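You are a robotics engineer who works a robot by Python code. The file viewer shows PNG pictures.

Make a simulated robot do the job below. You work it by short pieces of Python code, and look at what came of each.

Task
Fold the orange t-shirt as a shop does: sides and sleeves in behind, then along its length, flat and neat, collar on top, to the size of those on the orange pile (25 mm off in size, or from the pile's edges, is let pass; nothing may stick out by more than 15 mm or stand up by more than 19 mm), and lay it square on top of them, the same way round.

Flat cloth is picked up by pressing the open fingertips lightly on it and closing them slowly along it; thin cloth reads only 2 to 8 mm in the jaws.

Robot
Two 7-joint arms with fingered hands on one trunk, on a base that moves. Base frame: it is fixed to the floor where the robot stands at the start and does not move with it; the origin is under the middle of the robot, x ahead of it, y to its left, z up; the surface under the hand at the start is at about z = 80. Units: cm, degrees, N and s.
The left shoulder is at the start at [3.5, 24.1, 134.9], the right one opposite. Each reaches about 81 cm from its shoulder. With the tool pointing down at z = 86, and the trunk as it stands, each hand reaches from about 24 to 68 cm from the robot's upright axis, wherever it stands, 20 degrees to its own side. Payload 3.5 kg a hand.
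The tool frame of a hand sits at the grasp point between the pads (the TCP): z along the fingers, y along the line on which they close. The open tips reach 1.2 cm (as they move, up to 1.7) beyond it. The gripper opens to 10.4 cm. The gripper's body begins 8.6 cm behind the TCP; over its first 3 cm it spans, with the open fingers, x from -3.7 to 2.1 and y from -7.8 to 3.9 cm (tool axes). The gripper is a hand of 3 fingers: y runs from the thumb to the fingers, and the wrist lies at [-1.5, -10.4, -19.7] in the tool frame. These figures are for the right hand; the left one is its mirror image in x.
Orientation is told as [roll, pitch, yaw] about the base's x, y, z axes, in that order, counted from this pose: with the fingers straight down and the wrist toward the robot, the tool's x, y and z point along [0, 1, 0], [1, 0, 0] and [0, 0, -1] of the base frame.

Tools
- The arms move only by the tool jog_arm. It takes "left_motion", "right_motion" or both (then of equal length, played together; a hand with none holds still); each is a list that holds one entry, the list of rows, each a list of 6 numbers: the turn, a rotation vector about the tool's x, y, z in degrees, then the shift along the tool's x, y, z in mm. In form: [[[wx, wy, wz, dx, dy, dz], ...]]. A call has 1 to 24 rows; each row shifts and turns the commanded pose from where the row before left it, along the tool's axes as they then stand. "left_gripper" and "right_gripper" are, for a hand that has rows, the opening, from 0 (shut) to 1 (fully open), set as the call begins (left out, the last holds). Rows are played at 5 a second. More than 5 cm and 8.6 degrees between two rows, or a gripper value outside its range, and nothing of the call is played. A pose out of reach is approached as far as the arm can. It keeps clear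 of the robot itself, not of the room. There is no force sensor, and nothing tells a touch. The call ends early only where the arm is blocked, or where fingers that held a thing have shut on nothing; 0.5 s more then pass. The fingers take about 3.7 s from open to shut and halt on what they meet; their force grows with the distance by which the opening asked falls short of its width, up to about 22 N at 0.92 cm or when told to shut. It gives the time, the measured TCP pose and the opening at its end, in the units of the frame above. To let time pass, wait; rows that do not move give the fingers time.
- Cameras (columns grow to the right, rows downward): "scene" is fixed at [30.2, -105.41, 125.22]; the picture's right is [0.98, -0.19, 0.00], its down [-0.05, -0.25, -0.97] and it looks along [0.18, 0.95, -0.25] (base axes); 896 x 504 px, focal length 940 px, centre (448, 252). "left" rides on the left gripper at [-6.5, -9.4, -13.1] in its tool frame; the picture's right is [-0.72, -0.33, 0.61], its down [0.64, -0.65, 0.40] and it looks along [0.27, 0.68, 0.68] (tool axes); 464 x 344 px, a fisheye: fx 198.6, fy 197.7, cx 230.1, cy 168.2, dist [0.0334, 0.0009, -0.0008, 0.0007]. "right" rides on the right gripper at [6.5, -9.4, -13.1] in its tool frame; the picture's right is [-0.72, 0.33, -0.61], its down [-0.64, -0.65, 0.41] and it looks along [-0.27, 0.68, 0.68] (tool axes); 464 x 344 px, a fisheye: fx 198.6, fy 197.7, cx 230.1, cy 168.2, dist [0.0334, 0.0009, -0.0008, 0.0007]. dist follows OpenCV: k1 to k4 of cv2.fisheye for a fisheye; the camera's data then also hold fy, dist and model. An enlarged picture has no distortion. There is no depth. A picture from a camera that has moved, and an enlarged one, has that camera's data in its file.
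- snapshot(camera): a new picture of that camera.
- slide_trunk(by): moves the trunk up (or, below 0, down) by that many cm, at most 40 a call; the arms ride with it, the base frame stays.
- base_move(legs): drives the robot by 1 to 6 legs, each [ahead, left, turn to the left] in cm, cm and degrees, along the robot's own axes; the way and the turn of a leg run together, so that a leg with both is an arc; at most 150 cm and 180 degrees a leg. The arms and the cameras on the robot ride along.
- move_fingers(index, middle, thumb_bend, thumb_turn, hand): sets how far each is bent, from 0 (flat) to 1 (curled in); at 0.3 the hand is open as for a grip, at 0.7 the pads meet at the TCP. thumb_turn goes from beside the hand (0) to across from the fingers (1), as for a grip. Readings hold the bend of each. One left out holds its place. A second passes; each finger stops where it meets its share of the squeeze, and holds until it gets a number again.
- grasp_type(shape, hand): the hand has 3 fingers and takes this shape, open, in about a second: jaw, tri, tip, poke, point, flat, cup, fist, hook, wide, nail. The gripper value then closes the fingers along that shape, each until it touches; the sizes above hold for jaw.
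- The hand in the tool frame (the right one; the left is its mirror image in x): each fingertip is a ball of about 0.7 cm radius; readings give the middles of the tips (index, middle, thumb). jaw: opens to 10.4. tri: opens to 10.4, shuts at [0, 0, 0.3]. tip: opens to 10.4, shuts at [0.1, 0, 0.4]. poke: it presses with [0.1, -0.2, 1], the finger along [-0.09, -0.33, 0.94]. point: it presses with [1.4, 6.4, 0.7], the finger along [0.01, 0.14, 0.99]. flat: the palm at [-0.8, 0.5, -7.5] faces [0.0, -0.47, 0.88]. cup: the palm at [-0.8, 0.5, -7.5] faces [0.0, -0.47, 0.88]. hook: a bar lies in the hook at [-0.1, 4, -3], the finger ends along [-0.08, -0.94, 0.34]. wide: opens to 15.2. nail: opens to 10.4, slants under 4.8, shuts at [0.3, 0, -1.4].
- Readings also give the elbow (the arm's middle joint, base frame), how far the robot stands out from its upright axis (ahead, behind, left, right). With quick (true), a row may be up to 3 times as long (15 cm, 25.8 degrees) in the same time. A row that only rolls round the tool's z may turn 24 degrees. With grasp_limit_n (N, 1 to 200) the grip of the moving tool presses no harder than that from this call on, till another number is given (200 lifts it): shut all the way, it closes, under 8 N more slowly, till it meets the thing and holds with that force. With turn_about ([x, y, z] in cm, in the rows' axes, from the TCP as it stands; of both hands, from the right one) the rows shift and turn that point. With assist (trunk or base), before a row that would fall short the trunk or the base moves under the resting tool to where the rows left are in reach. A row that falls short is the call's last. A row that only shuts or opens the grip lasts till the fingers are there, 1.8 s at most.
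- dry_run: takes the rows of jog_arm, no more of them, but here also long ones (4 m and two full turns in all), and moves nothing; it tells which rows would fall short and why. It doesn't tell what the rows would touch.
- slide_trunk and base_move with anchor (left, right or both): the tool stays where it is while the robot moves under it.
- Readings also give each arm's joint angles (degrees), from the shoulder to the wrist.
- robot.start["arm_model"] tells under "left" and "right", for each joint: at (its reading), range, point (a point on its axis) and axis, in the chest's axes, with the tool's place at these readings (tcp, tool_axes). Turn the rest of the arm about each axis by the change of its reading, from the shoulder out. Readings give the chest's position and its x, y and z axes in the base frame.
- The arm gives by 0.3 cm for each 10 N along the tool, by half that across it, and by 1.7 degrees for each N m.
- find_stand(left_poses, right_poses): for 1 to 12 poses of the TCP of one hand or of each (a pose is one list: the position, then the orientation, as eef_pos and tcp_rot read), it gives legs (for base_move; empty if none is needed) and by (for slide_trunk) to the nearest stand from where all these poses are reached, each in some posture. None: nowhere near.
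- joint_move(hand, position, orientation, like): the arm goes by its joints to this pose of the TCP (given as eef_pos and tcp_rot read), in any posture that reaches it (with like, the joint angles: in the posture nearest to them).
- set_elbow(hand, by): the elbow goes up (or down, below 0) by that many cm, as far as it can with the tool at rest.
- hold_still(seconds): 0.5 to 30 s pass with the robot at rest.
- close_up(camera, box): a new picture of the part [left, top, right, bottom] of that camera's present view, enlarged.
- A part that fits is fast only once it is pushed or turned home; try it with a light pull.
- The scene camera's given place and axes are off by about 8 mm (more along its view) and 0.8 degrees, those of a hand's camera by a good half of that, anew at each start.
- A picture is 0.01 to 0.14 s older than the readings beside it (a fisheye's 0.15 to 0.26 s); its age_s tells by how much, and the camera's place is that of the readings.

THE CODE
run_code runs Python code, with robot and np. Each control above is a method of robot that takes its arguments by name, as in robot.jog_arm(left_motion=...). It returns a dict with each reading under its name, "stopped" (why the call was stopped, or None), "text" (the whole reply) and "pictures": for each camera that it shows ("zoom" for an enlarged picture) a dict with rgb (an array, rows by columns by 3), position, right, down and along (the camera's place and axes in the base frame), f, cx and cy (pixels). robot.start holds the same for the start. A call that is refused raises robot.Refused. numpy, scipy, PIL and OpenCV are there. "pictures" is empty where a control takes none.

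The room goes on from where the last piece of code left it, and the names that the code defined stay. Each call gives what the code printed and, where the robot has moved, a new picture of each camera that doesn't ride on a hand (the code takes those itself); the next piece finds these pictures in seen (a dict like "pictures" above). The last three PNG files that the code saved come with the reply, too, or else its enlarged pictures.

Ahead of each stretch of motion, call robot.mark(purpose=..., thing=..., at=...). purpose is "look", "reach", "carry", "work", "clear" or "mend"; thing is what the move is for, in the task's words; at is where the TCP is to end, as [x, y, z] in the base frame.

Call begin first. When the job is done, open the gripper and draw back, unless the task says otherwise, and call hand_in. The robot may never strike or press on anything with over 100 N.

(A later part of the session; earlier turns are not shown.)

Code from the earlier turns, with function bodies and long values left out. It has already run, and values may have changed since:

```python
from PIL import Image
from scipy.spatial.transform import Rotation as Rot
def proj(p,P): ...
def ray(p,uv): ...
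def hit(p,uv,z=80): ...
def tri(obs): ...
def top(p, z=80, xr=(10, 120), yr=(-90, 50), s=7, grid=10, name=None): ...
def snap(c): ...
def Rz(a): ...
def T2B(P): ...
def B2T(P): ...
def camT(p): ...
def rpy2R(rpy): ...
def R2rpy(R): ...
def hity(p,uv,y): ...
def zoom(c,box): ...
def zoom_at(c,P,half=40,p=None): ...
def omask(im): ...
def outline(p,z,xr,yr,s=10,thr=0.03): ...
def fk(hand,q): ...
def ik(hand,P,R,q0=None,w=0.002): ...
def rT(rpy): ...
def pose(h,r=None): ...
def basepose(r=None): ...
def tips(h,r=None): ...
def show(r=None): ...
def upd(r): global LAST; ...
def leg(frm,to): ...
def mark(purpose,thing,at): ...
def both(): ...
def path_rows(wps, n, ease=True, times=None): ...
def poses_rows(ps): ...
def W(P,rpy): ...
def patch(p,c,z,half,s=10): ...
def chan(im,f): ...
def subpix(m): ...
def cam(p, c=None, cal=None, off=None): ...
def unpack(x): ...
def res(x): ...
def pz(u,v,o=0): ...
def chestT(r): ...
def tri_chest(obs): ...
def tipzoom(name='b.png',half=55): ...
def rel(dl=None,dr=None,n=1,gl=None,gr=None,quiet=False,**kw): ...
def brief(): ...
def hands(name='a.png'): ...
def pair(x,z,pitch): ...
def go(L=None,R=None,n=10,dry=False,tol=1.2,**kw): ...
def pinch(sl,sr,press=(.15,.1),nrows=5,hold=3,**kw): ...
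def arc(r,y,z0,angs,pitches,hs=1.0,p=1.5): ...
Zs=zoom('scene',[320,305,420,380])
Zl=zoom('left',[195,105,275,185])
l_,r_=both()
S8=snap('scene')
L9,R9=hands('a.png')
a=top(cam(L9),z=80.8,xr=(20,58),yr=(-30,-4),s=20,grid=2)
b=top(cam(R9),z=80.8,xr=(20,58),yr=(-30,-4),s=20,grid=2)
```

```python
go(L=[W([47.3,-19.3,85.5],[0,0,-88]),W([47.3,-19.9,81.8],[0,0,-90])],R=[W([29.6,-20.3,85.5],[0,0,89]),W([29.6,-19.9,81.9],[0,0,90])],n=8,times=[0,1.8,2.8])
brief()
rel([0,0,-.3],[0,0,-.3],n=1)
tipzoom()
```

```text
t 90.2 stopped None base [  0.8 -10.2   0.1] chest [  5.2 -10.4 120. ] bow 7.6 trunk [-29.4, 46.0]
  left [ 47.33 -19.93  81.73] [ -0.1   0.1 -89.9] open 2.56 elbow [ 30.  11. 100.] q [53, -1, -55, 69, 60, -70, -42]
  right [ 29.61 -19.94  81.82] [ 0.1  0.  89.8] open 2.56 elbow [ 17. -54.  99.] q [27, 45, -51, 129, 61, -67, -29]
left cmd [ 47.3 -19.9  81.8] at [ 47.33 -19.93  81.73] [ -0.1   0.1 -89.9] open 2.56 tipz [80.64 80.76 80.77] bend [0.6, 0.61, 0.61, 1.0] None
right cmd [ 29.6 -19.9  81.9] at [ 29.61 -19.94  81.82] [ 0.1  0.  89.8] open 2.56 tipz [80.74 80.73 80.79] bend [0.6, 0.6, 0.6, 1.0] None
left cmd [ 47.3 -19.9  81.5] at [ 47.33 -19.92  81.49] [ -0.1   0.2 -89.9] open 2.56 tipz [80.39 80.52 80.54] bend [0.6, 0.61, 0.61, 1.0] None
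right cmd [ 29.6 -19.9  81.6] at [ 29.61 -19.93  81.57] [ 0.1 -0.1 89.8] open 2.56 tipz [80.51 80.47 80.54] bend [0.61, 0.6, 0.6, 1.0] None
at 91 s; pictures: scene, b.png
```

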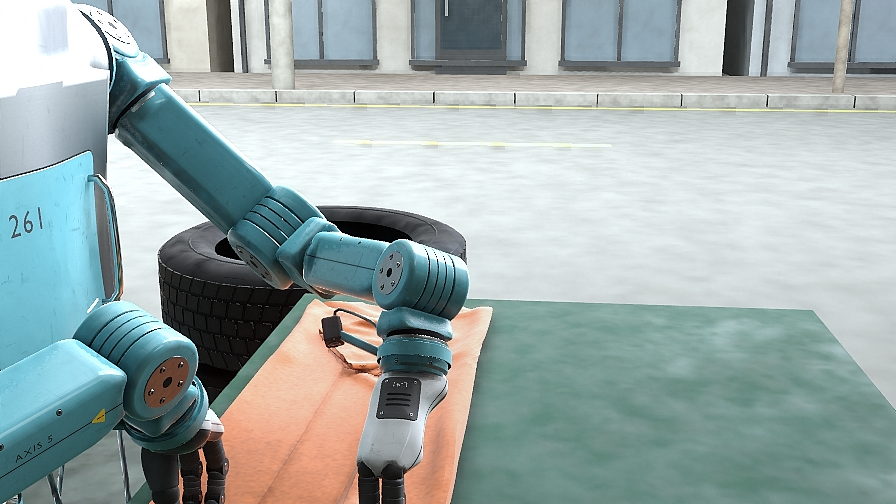

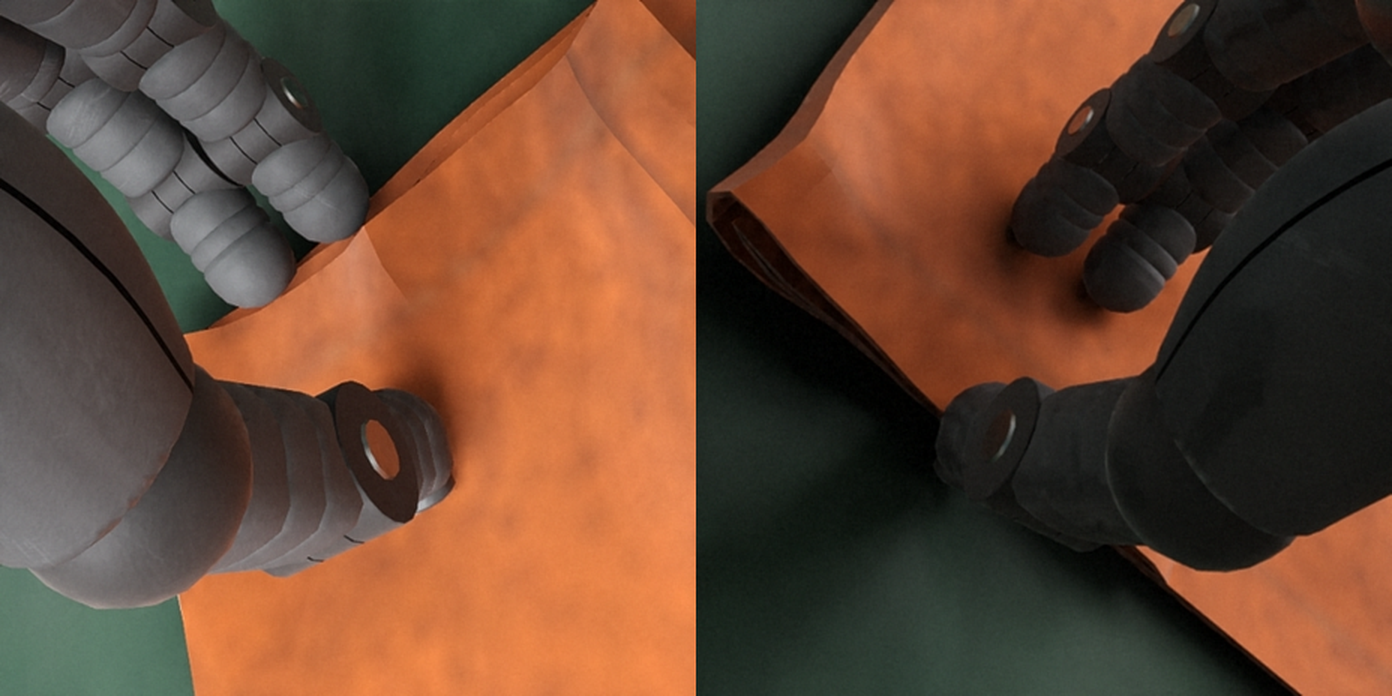

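```python
rel([0,0,-.25],[0,0,-.25],n=1)
mark('work','pinch the hem of the orange t-shirt',[29.6,-18.7,81.3])
pinch([0,1.25,0],[0,1.25,0],press=(.08,.08))
tipzoom()
```

```text
left cmd [ 47.3  -19.9   81.25] at [ 47.33 -19.93  81.37] [ -0.    0.1 -89.9] open 2.84 tipz [80.28 80.41 80.5 ] bend [0.6, 0.61, 0.58, 1.0] None
right cmd [ 29.6  -19.9   81.35] at [ 29.6  -19.88  81.47] [ 0.  -0.2 89.7] open 2.58 tipz [80.42 80.38 80.43] bend [0.61, 0.61, 0.6, 1.0] None
left cmd [ 47.3  -18.65  81.17] at [ 47.33 -18.65  81.27] [ -0.1   0.1 -89.9] open 0.66 tipz [80.3  80.39 80.4 ] bend [0.69, 0.71, 0.68, 1.0] None
right cmd [ 29.6  -18.65  81.27] at [ 29.63 -18.66  81.47] [ 0.  -0.2 89.7] open 0.0 tipz [80.37 80.51 80.47] bend [0.7, 0.72, 0.7, 1.0] None
at 94 s; pictures: scene, b.png
```

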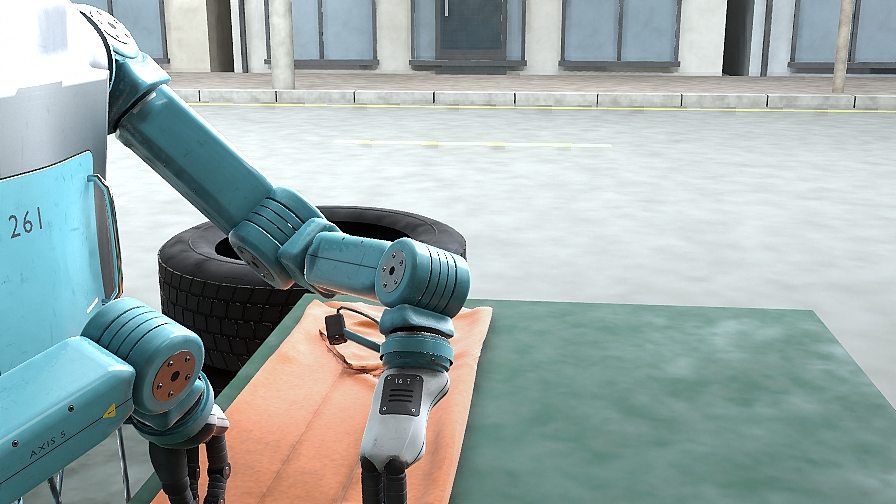

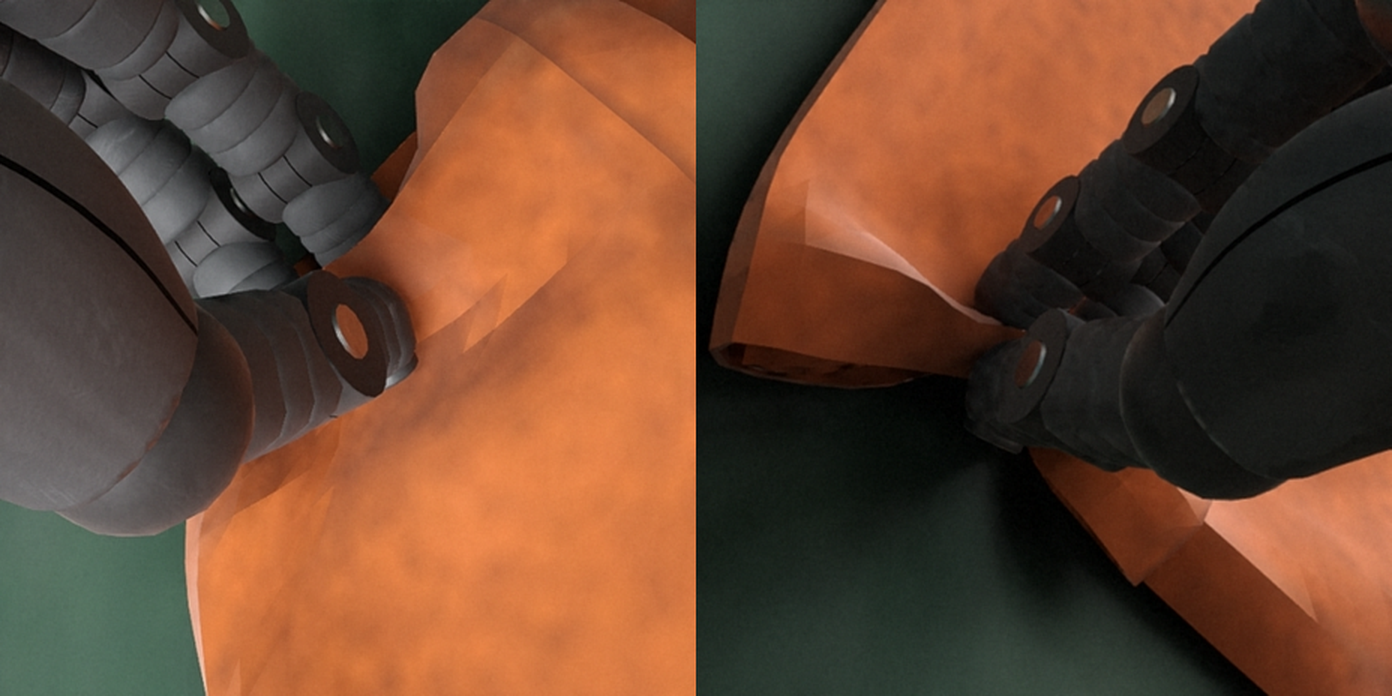

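```python
def pr(y,z,pl=0,prr=0,xl=47.35,xr=29.55):
    # tilt about the table's x axis: + turns the fingers toward +y
    return (np.array([xl,y,z]),Rot.from_euler('x',pl,degrees=True).as_matrix()@rT([0,0,-90])),(np.array([xr,y,z]),Rot.from_euler('x',prr,degrees=True).as_matrix()@rT([0,0,90]))
def gopr(ws,n,**kw):
    ps=[pr(*w) for w in ws]; return go(L=[p[0] for p in ps],R=[p[1] for p in ps],n=n,**kw)
mark('work','fold the orange t-shirt along its length, hem to the shoulders',[29.6,41,83.3])
gopr([(-17.3,85),(-14,91.5,0,3)],n=7,fromcmd=True)
hands(); tipzoom('b.png',85)
```

```text
t 95.9 stopped None base [  0.8 -10.2   0.1] chest [  5.2 -10.4 120. ] bow 7.6 trunk [-29.4, 46.0]
  left [ 47.38 -13.94  91.46] [ -0.1   0.1 -89.8] open 0.0 elbow [ 31.  16. 102.] q [58, 9, -49, 87, 66, -83, -33]
  right [ 29.57 -14.1   91.42] [ 0.2 -2.9 90. ] open 0.0 elbow [ 23. -49.  98.] q [39, 33, -50, 136, 63, -81, -12]
at 96 s; pictures: scene, a.png, b.png
```

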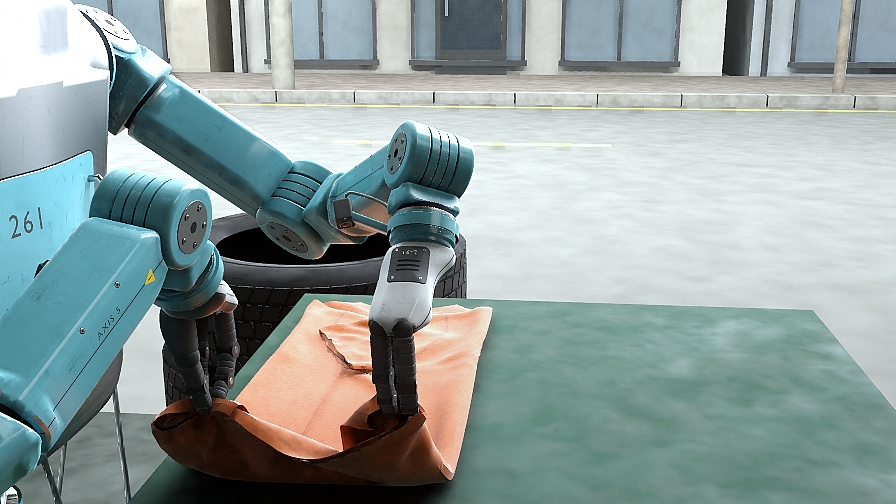

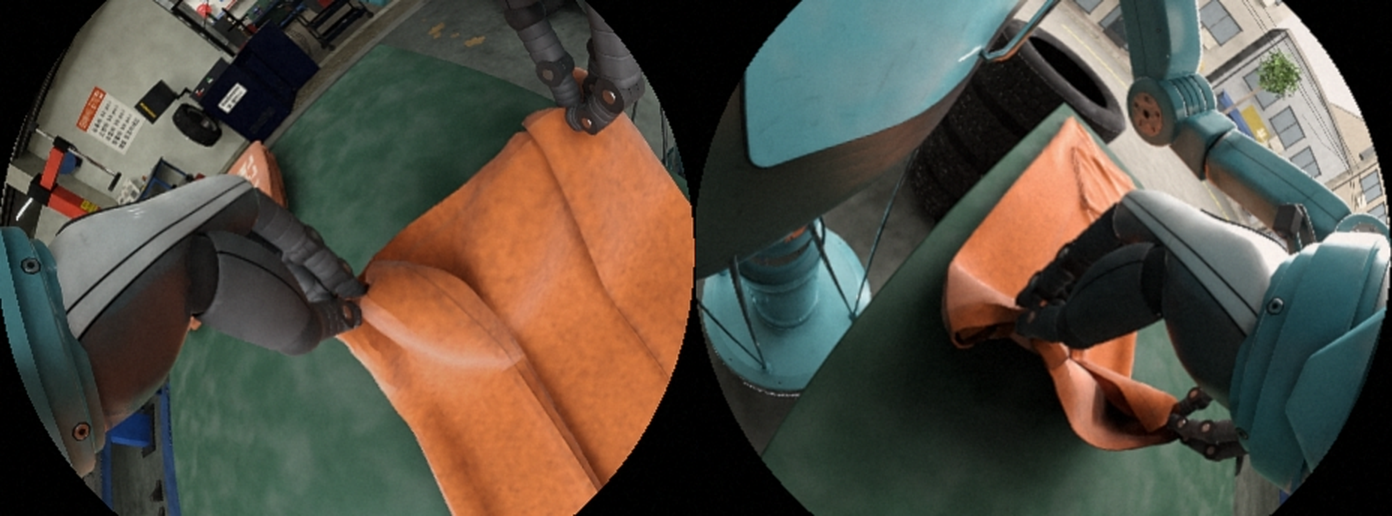

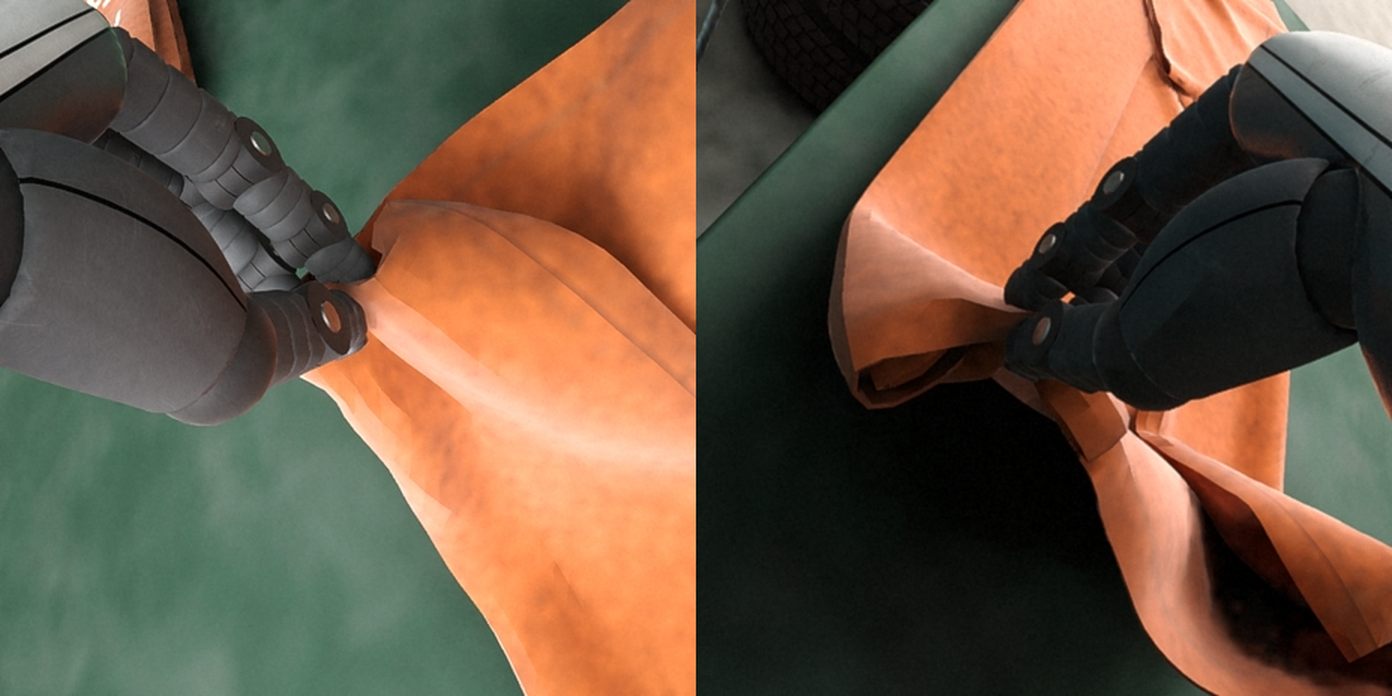

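```python
Image.fromarray(zoom('scene',[140,370,300,490])['rgb']).save('a.png')
Image.fromarray(zoom('scene',[310,370,470,495])['rgb']).save('b.png')
z=zoom('right',[155,190,300,320]); im=(255*(z['rgb']/255.)**.55).astype(np.uint8); Image.fromarray(im).resize((928,928),Image.LANCZOS).save('c.png')
```

```text
at 96 s; pictures: a.png, b.png, c.png
```

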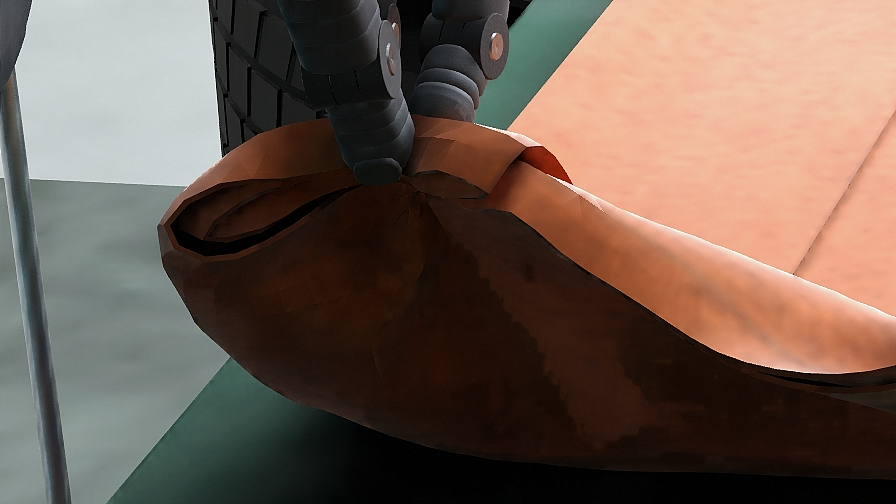

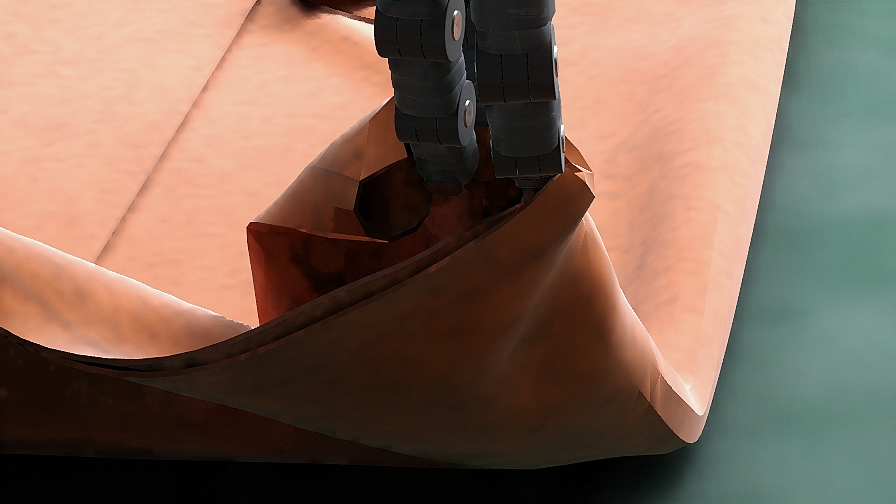

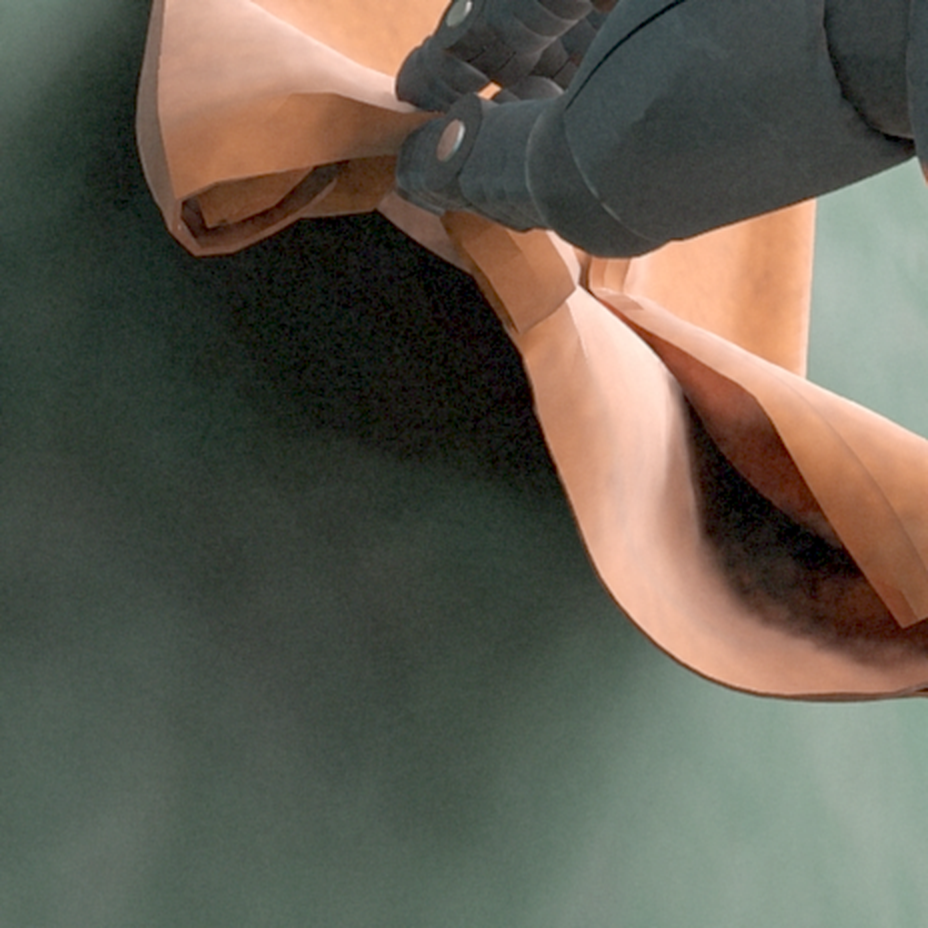

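```python
mark('mend','left grip on the hem caught only the flap',[47.3,-20,81.6])
gopr([(-17.4,86),(-18.9,82.6),(-19.0,81.8)],n=8,fromcmd=True)
rel([0,-1.5,0],[0,0,0],n=6,gl=.3)
hands(); tipzoom('b.png',85)
l_,r_=both(); top(cam(l_),z=80.8,xr=(20,58),yr=(-30,-4),s=20,grid=2,name='c.png');
```

```text
t 98.2 stopped None base [  0.8 -10.2   0.1] chest [  5.2 -10.4 120. ] bow 7.6 trunk [-29.4, 46.0]
  left [ 47.35 -19.02  81.86] [ -0.1   0.1 -89.9] open 0.0 elbow [ 30.  12. 100.] q [53, 1, -54, 71, 60, -70, -42]
  right [ 29.55 -19.06  81.78] [ 0.3  0.  90. ] open 0.0 elbow [ 17. -53.  98.] q [28, 43, -52, 128, 60, -68, -28]
left cmd [ 47.35 -20.5   81.8 ] at [ 47.39 -20.47  81.66] [ -0.1   0.2 -89.9] open 3.08 tipz [80.49 80.57 80.69] bend [0.58, 0.58, 0.58, 1.0] None
right cmd [ 29.55 -19.    81.8 ] at [ 29.56 -19.05  81.76] [ 0.3  0.1 90. ] open 0.0 tipz [80.68 80.79 80.7 ] bend [0.7, 0.72, 0.7, 1.0] None
at 100 s; pictures: scene, a.png, b.png, c.png
```

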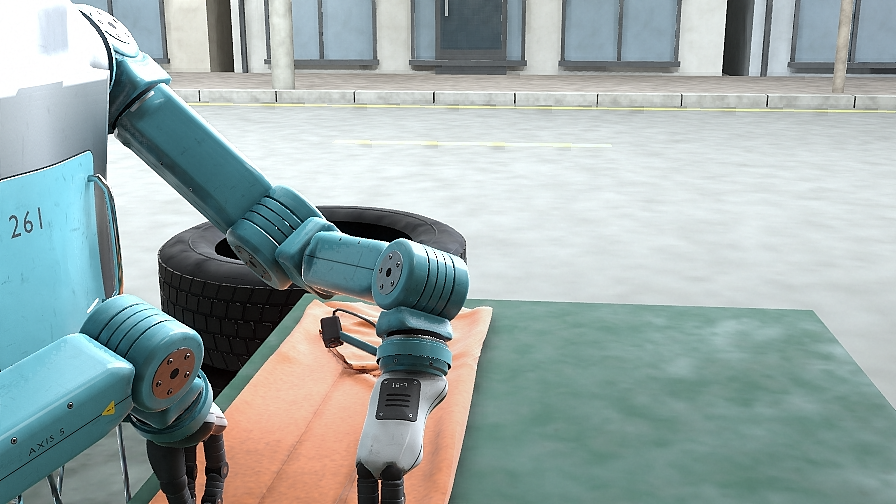

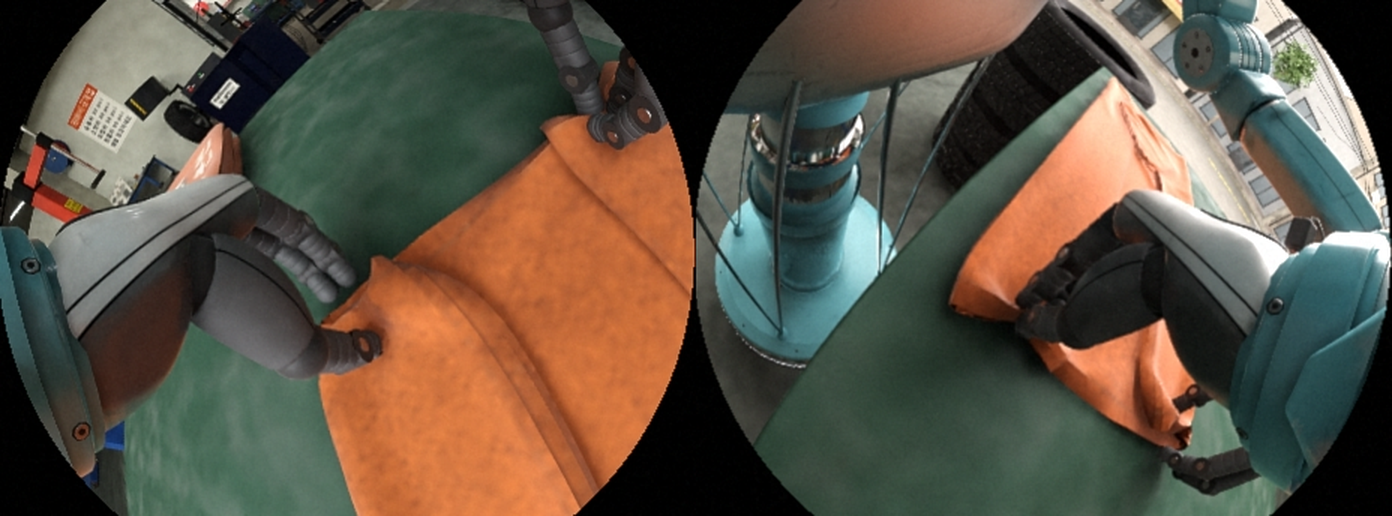

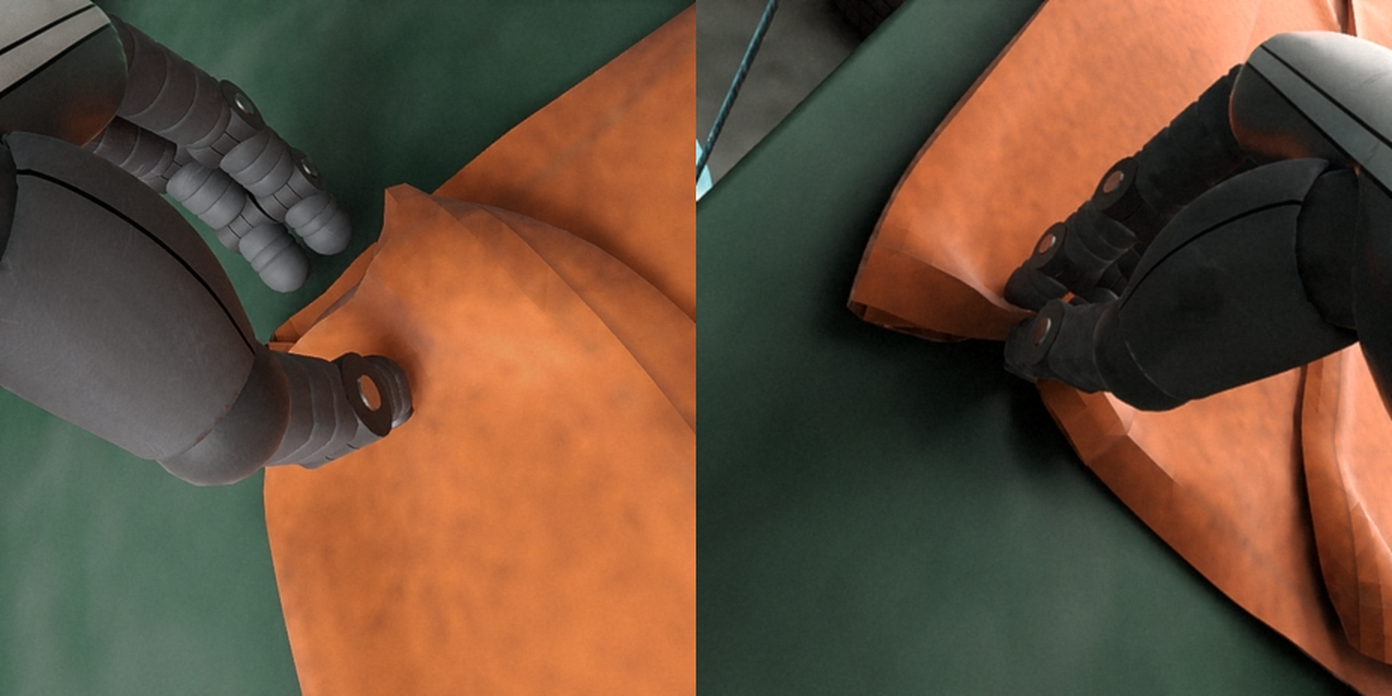

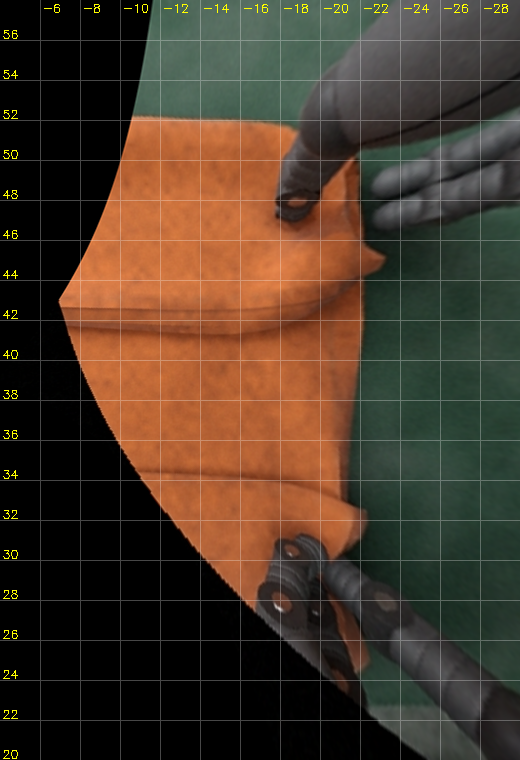

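```python
go(L=[pr(-20.4,81.45,4)[0]],n=2,fromcmd=True); brief()
rel([0,0,-.25],None,n=1)
rel([0,0,-.15],None,n=1)
tipzoom()
```

```text
t 100.7 stopped None base [  0.8 -10.2   0.1] chest [  5.2 -10.4 120. ] bow 7.6 trunk [-29.4, 46.0]
  left [ 47.41 -20.46  81.38] [ -0.    4.1 -89.9] open 3.08 elbow [ 31.  10. 101.] q [57, -2, -60, 65, 60, -69, -39]
  right [ 29.55 -19.04  81.76] [ 0.3  0.1 90. ] open 0.0 elbow [ 17. -53.  98.] q [28, 43, -52, 128, 60, -68, -28]
left cmd [ 47.35 -20.4   81.45] at [ 47.41 -20.46  81.38] [ -0.    4.1 -89.9] open 3.08 tipz [80.06 80.13 80.57] bend [0.58, 0.58, 0.58, 1.0] None
right cmd [ 29.55 -19.    81.8 ] at [ 29.55 -19.04  81.76] [ 0.3  0.1 90. ] open 0.0 tipz [80.68 80.79 80.7 ] bend [0.7, 0.72, 0.7, 1.0] None
left cmd [ 47.35 -20.4   81.2 ] at [ 47.41 -20.41  81.27] [  0.    4.  -89.9] open 3.08 tipz [80.04 80.03 80.46] bend [0.58, 0.58, 0.58, 1.0] None
right cmd [ 29.55 -19.    81.8 ] at [ 29.55 -19.05  81.75] [ 0.3  0.1 90. ] open 0.0 tipz [80.67 80.78 80.69] bend [0.7, 0.72, 0.7, 1.0] None
left cmd [ 47.35 -20.4   81.05] at [ 47.43 -20.44  81.25] [ -0.    3.9 -89.9] open 3.1 tipz [80.02 80.01 80.43] bend [0.58, 0.58, 0.58, 1.0] None
right cmd [ 29.55 -19.    81.8 ] at [ 29.54 -19.05  81.76] [ 0.3  0.1 90. ] open 0.0 tipz [80.68 80.79 80.7 ] bend [0.7, 0.72, 0.7, 1.0] None
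at 102 s; pictures: scene, b.png
```

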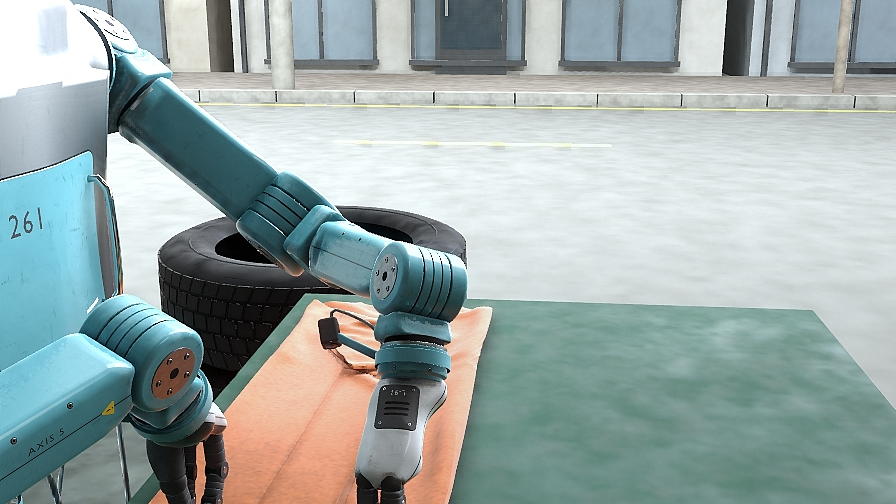

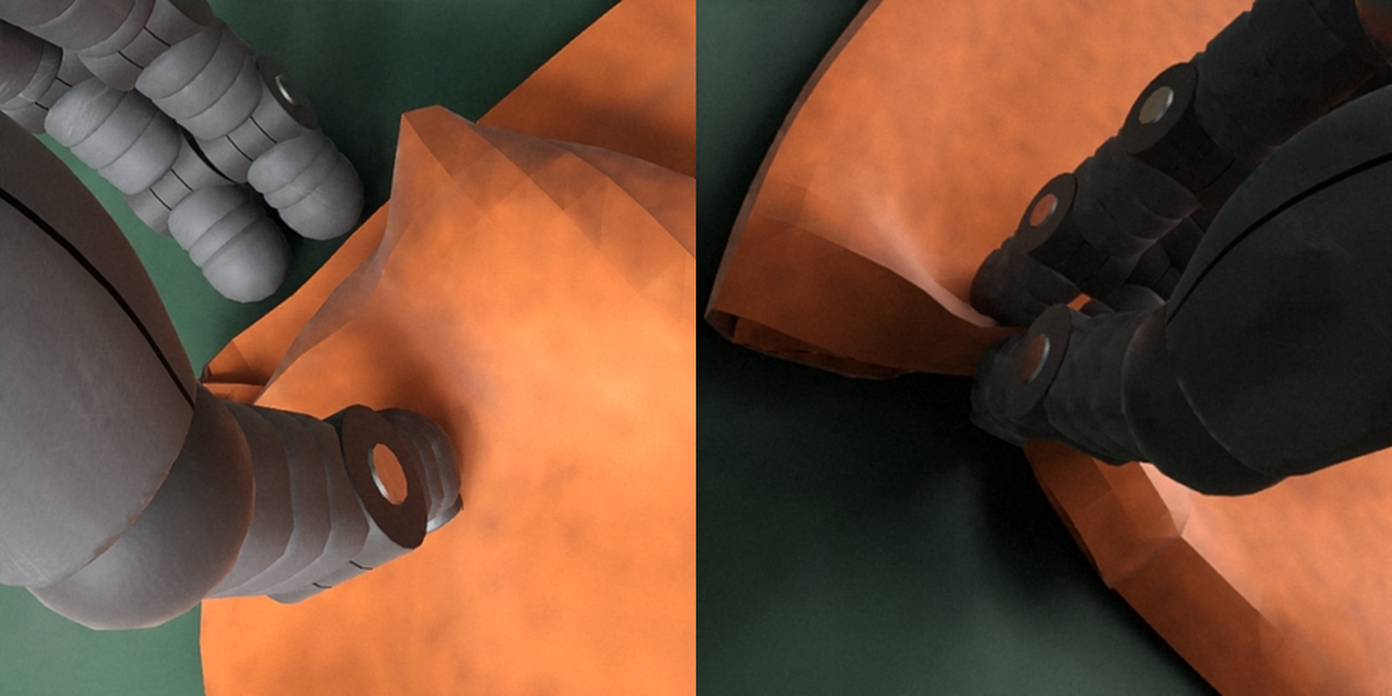

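```python
pinch([0,1.55,0],None,press=(.08,0),nrows=6,hold=3)
tipzoom('c.png')
mark('work','fold the orange t-shirt along its length, hem to the shoulders',[29.6,41,83.3])
gopr([(-17.5,85,3),(-14,91.5,0,3)],n=7,fromcmd=True)
hands(); Image.fromarray(zoom('scene',[140,350,480,500])['rgb']).save('b.png')
```

```text
left cmd [ 47.35 -18.85  80.97] at [ 47.33 -18.94  81.26] [  0.1   4.  -90. ] open 0.0 tipz [80.17 80.13 80.37] bend [0.7, 0.71, 0.68, 1.0] None
right cmd [ 29.55 -19.    81.8 ] at [ 29.53 -19.04  81.76] [ 0.3  0.1 90. ] open 0.0 tipz [80.68 80.79 80.7 ] bend [0.7, 0.72, 0.7, 1.0] None
t 105.9 stopped None base [  0.8 -10.2   0.1] chest [  5.2 -10.4 120. ] bow 7.6 trunk [-29.4, 46.0]
  left [ 47.39 -14.    91.42] [  0.2   0.1 -89.9] open 0.0 elbow [ 32.  18. 103.] q [61, 12, -54, 88, 70, -79, -32]
  right [ 29.59 -14.03  91.39] [ 0.1 -2.8 90. ] open 0.0 elbow [ 23. -49.  98.] q [39, 33, -50, 136, 63, -82, -13]
at 106 s; pictures: scene, c.png, a.png, b.png
```

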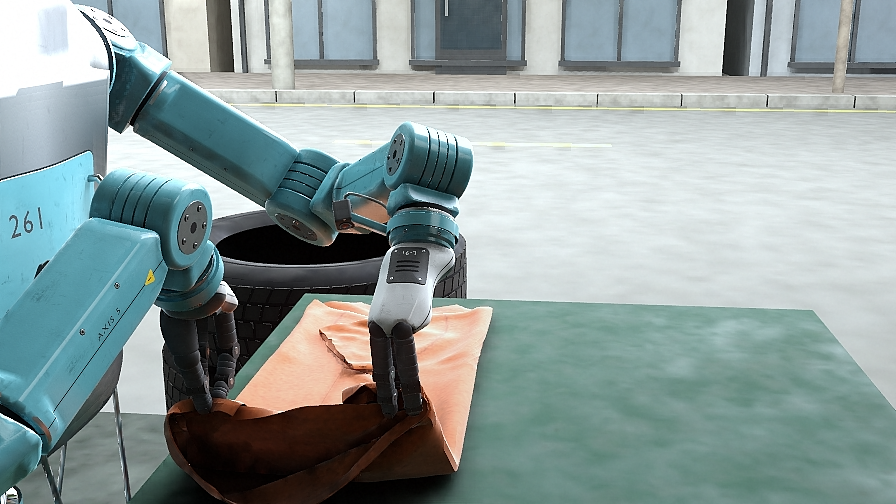

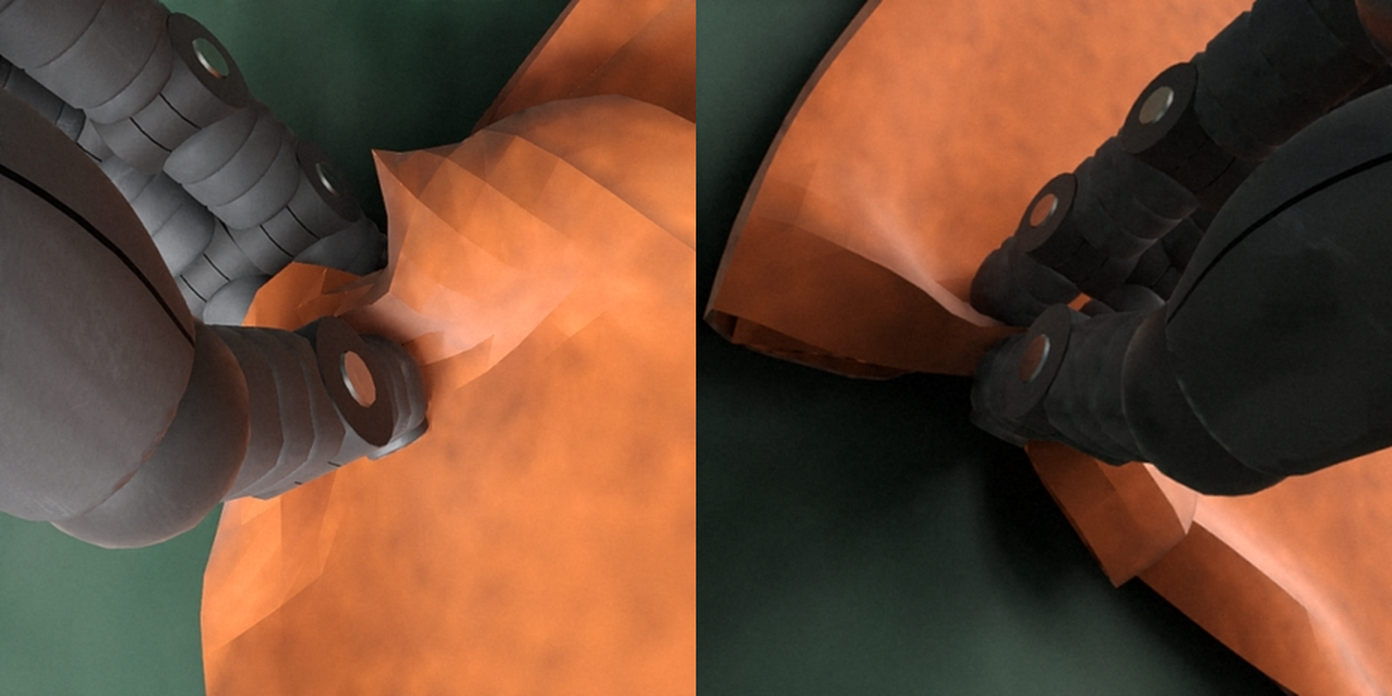

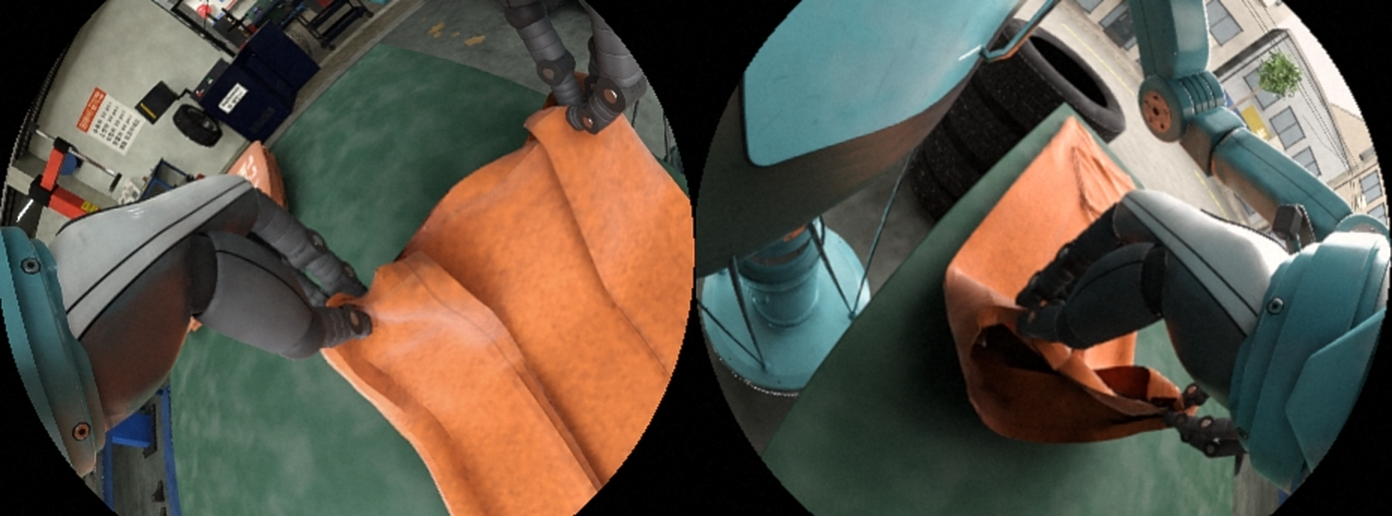

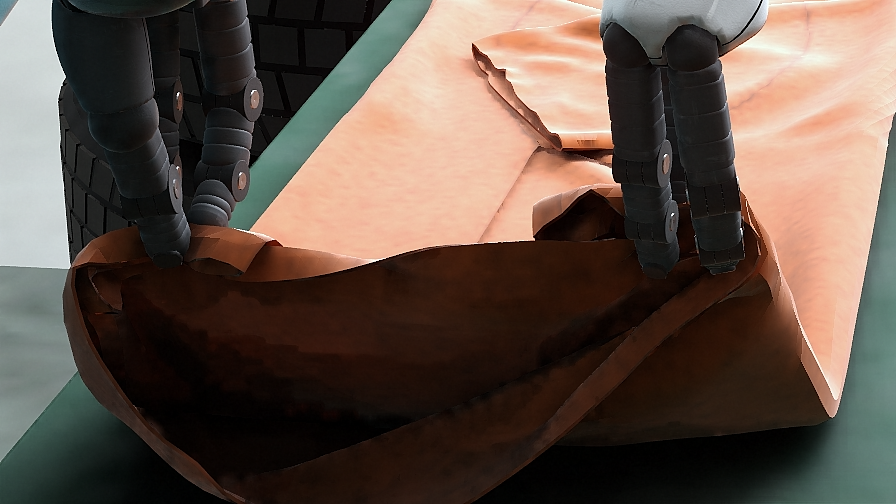

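```python
mark('mend','hem grip too shallow, bottom layer slipped out',[29.6,-20.5,82])
gopr([(-17.6,86.3),(-19.1,83),(-19.3,81.9)],n=8,fromcmd=True)
rel([0,-1.6,0],[0,-1.6,0],n=8,gl=.45,gr=.45)
tipzoom('c.png',85)
gopr([(-20.3,84.5),(-18.2,85)],n=4,fromcmd=True)
l_,r_=hands()
a=top(cam(l_),z=80.8,xr=(20,58),yr=(-30,-4),s=20,grid=2); b=top(cam(r_),z=80.8,xr=(20,58),yr=(-30,-4),s=20,grid=2)
Image.fromarray(np.hstack([a,b])).save('b.png')
```

```text
t 108.5 stopped None base [  0.8 -10.2   0.1] chest [  5.2 -10.4 120. ] bow 7.6 trunk [-29.4, 46.0]
  left [ 47.41 -19.31  81.84] [  0.1   0.2 -89.9] open 0.0 elbow [ 31.  12. 101.] q [56, 2, -59, 70, 64, -67, -40]
  right [ 29.57 -19.35  81.83] [ 0.1  0.1 90. ] open 0.0 elbow [ 17. -54.  98.] q [27, 44, -52, 129, 60, -68, -29]
left cmd [ 47.35 -20.9   81.9 ] at [ 47.41 -20.93  81.83] [  0.1   0.2 -89.9] open 4.5 tipz [80.73 80.65 80.8 ] bend [0.52, 0.52, 0.53, 1.0] None
right cmd [ 29.55 -20.9   81.9 ] at [ 29.55 -20.89  81.8 ] [ 0.2  0.1 90. ] open 4.72 tipz [80.64 80.68 80.8 ] bend [0.52, 0.52, 0.52, 1.0] None
t 111.8 stopped None base [  0.8 -10.2   0.1] chest [  5.2 -10.4 120. ] bow 7.6 trunk [-29.4, 46.0]
  left [ 47.44 -18.19  84.93] [  0.2   0.1 -89.9] open 4.5 elbow [ 31.  14. 101.] q [57, 4, -58, 76, 65, -71, -37]
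  right [ 29.6  -18.27  84.89] [ 0.2  0.1 89.9] open 4.72 elbow [ 19. -53.  98.] q [31, 42, -51, 132, 61, -73, -23]
at 112 s; pictures: scene, c.png, a.png, b.png
```

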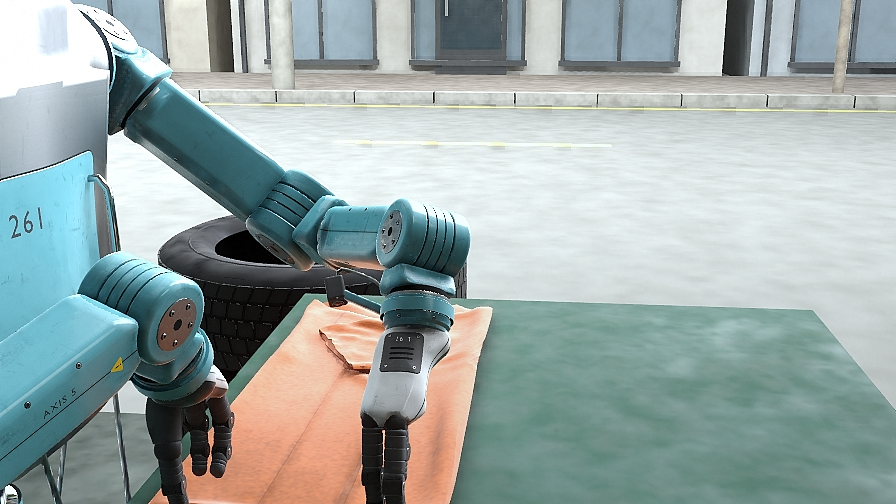

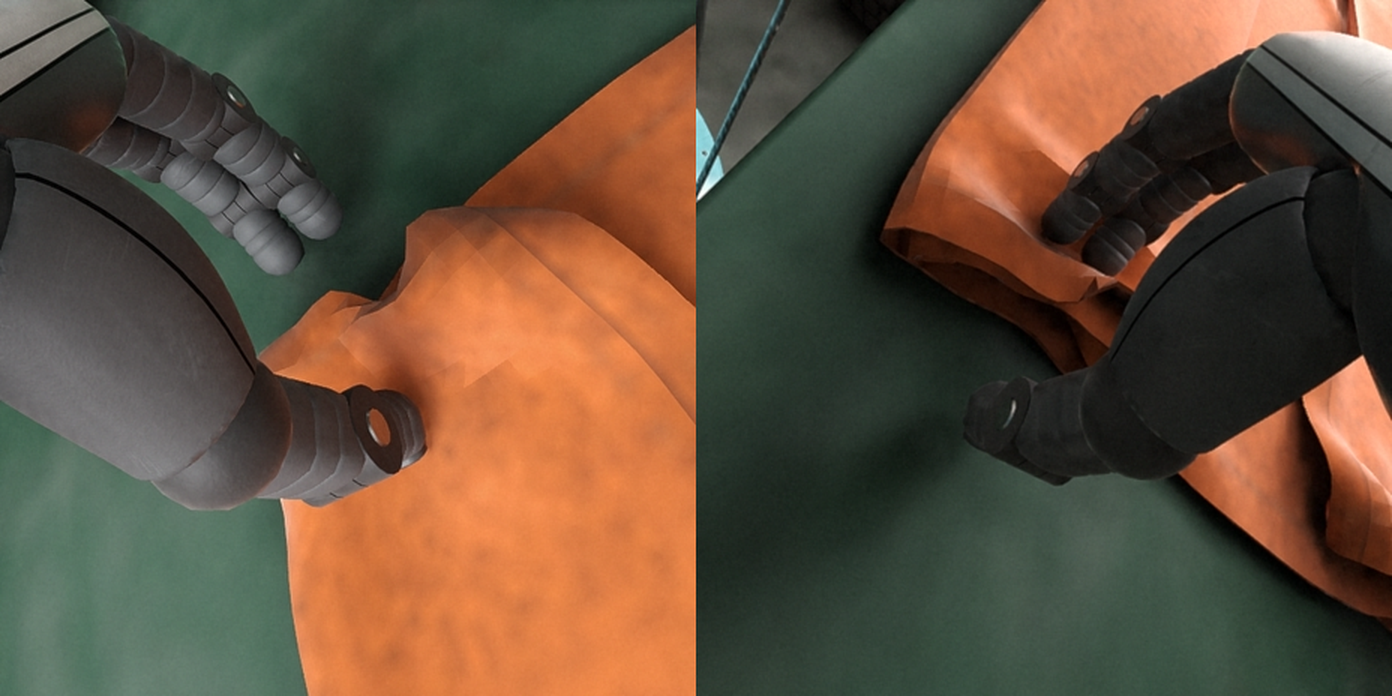

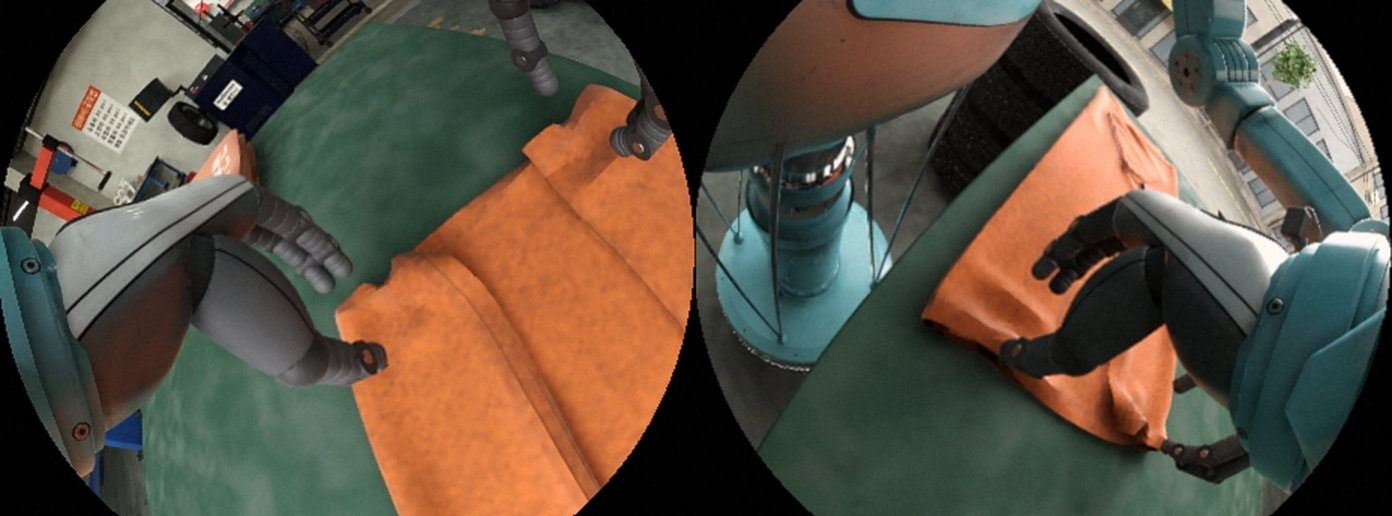

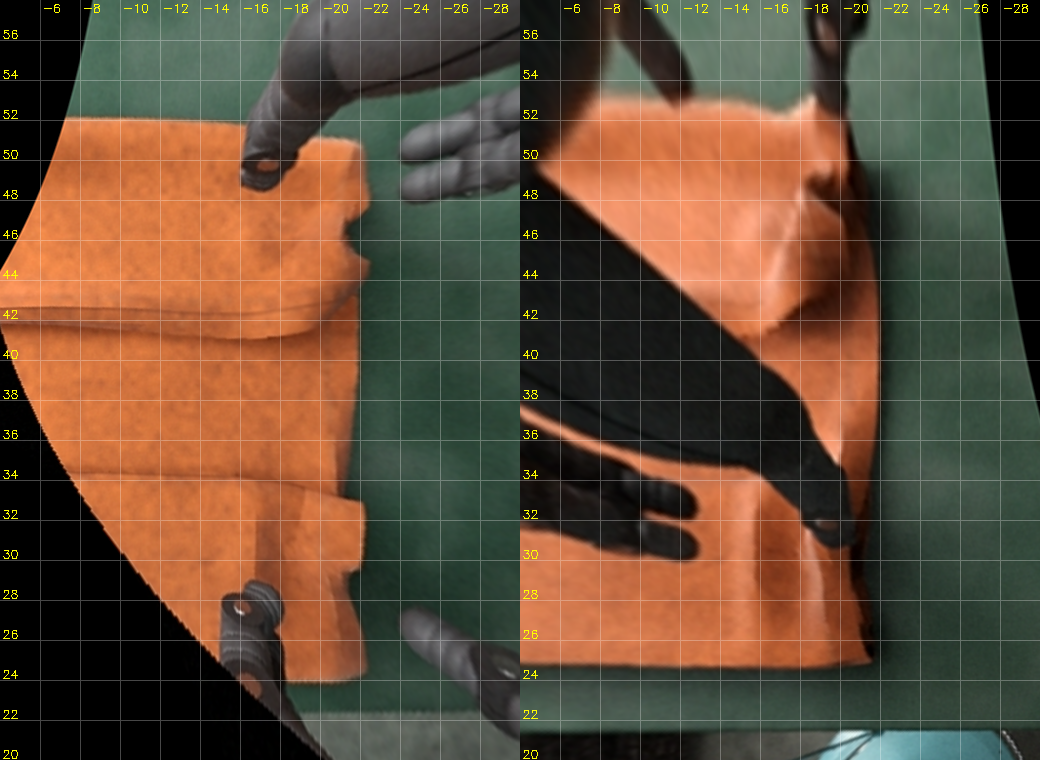

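```python
XL,XR=48.1,28.2
gopr([(-16.9,83.3,0,0,XL,XR),(-16.7,81.65,0,0,XL,XR)],n=4,fromcmd=True); brief()
rel([0,0,-.4],[0,0,-.35],n=1)
tipzoom()
```

```text
t 113.0 stopped None base [  0.8 -10.2   0.1] chest [  5.2 -10.4 120. ] bow 7.6 trunk [-29.4, 46.0]
  left [ 48.14 -16.72  81.65] [  0.2   0.1 -89.9] open 4.5 elbow [ 30.  14. 100.] q [55, 5, -58, 72, 65, -68, -43]
  right [ 28.25 -16.77  81.59] [ 0.1  0.1 90. ] open 4.74 elbow [ 17. -52.  97.] q [27, 40, -55, 130, 54, -70, -24]
left cmd [ 48.1  -16.7   81.65] at [ 48.14 -16.72  81.65] [  0.2   0.1 -89.9] open 4.5 tipz [80.55 80.48 80.62] bend [0.52, 0.52, 0.53, 1.0] None
right cmd [ 28.2  -16.7   81.65] at [ 28.25 -16.77  81.59] [ 0.1  0.1 90. ] open 4.74 tipz [80.43 80.47 80.59] bend [0.52, 0.52, 0.52, 1.0] None
left cmd [ 48.1  -16.7   81.25] at [ 48.13 -16.79  81.46] [  0.   -0.5 -90. ] open 4.68 tipz [80.4  80.32 80.39] bend [0.52, 0.52, 0.52, 1.0] None
right cmd [ 28.2 -16.7  81.3] at [ 28.23 -16.73  81.53] [ 0.   0.1 89.9] open 4.7 tipz [80.36 80.41 80.53] bend [0.52, 0.52, 0.51, 1.0] None
at 114 s; pictures: scene, b.png
```

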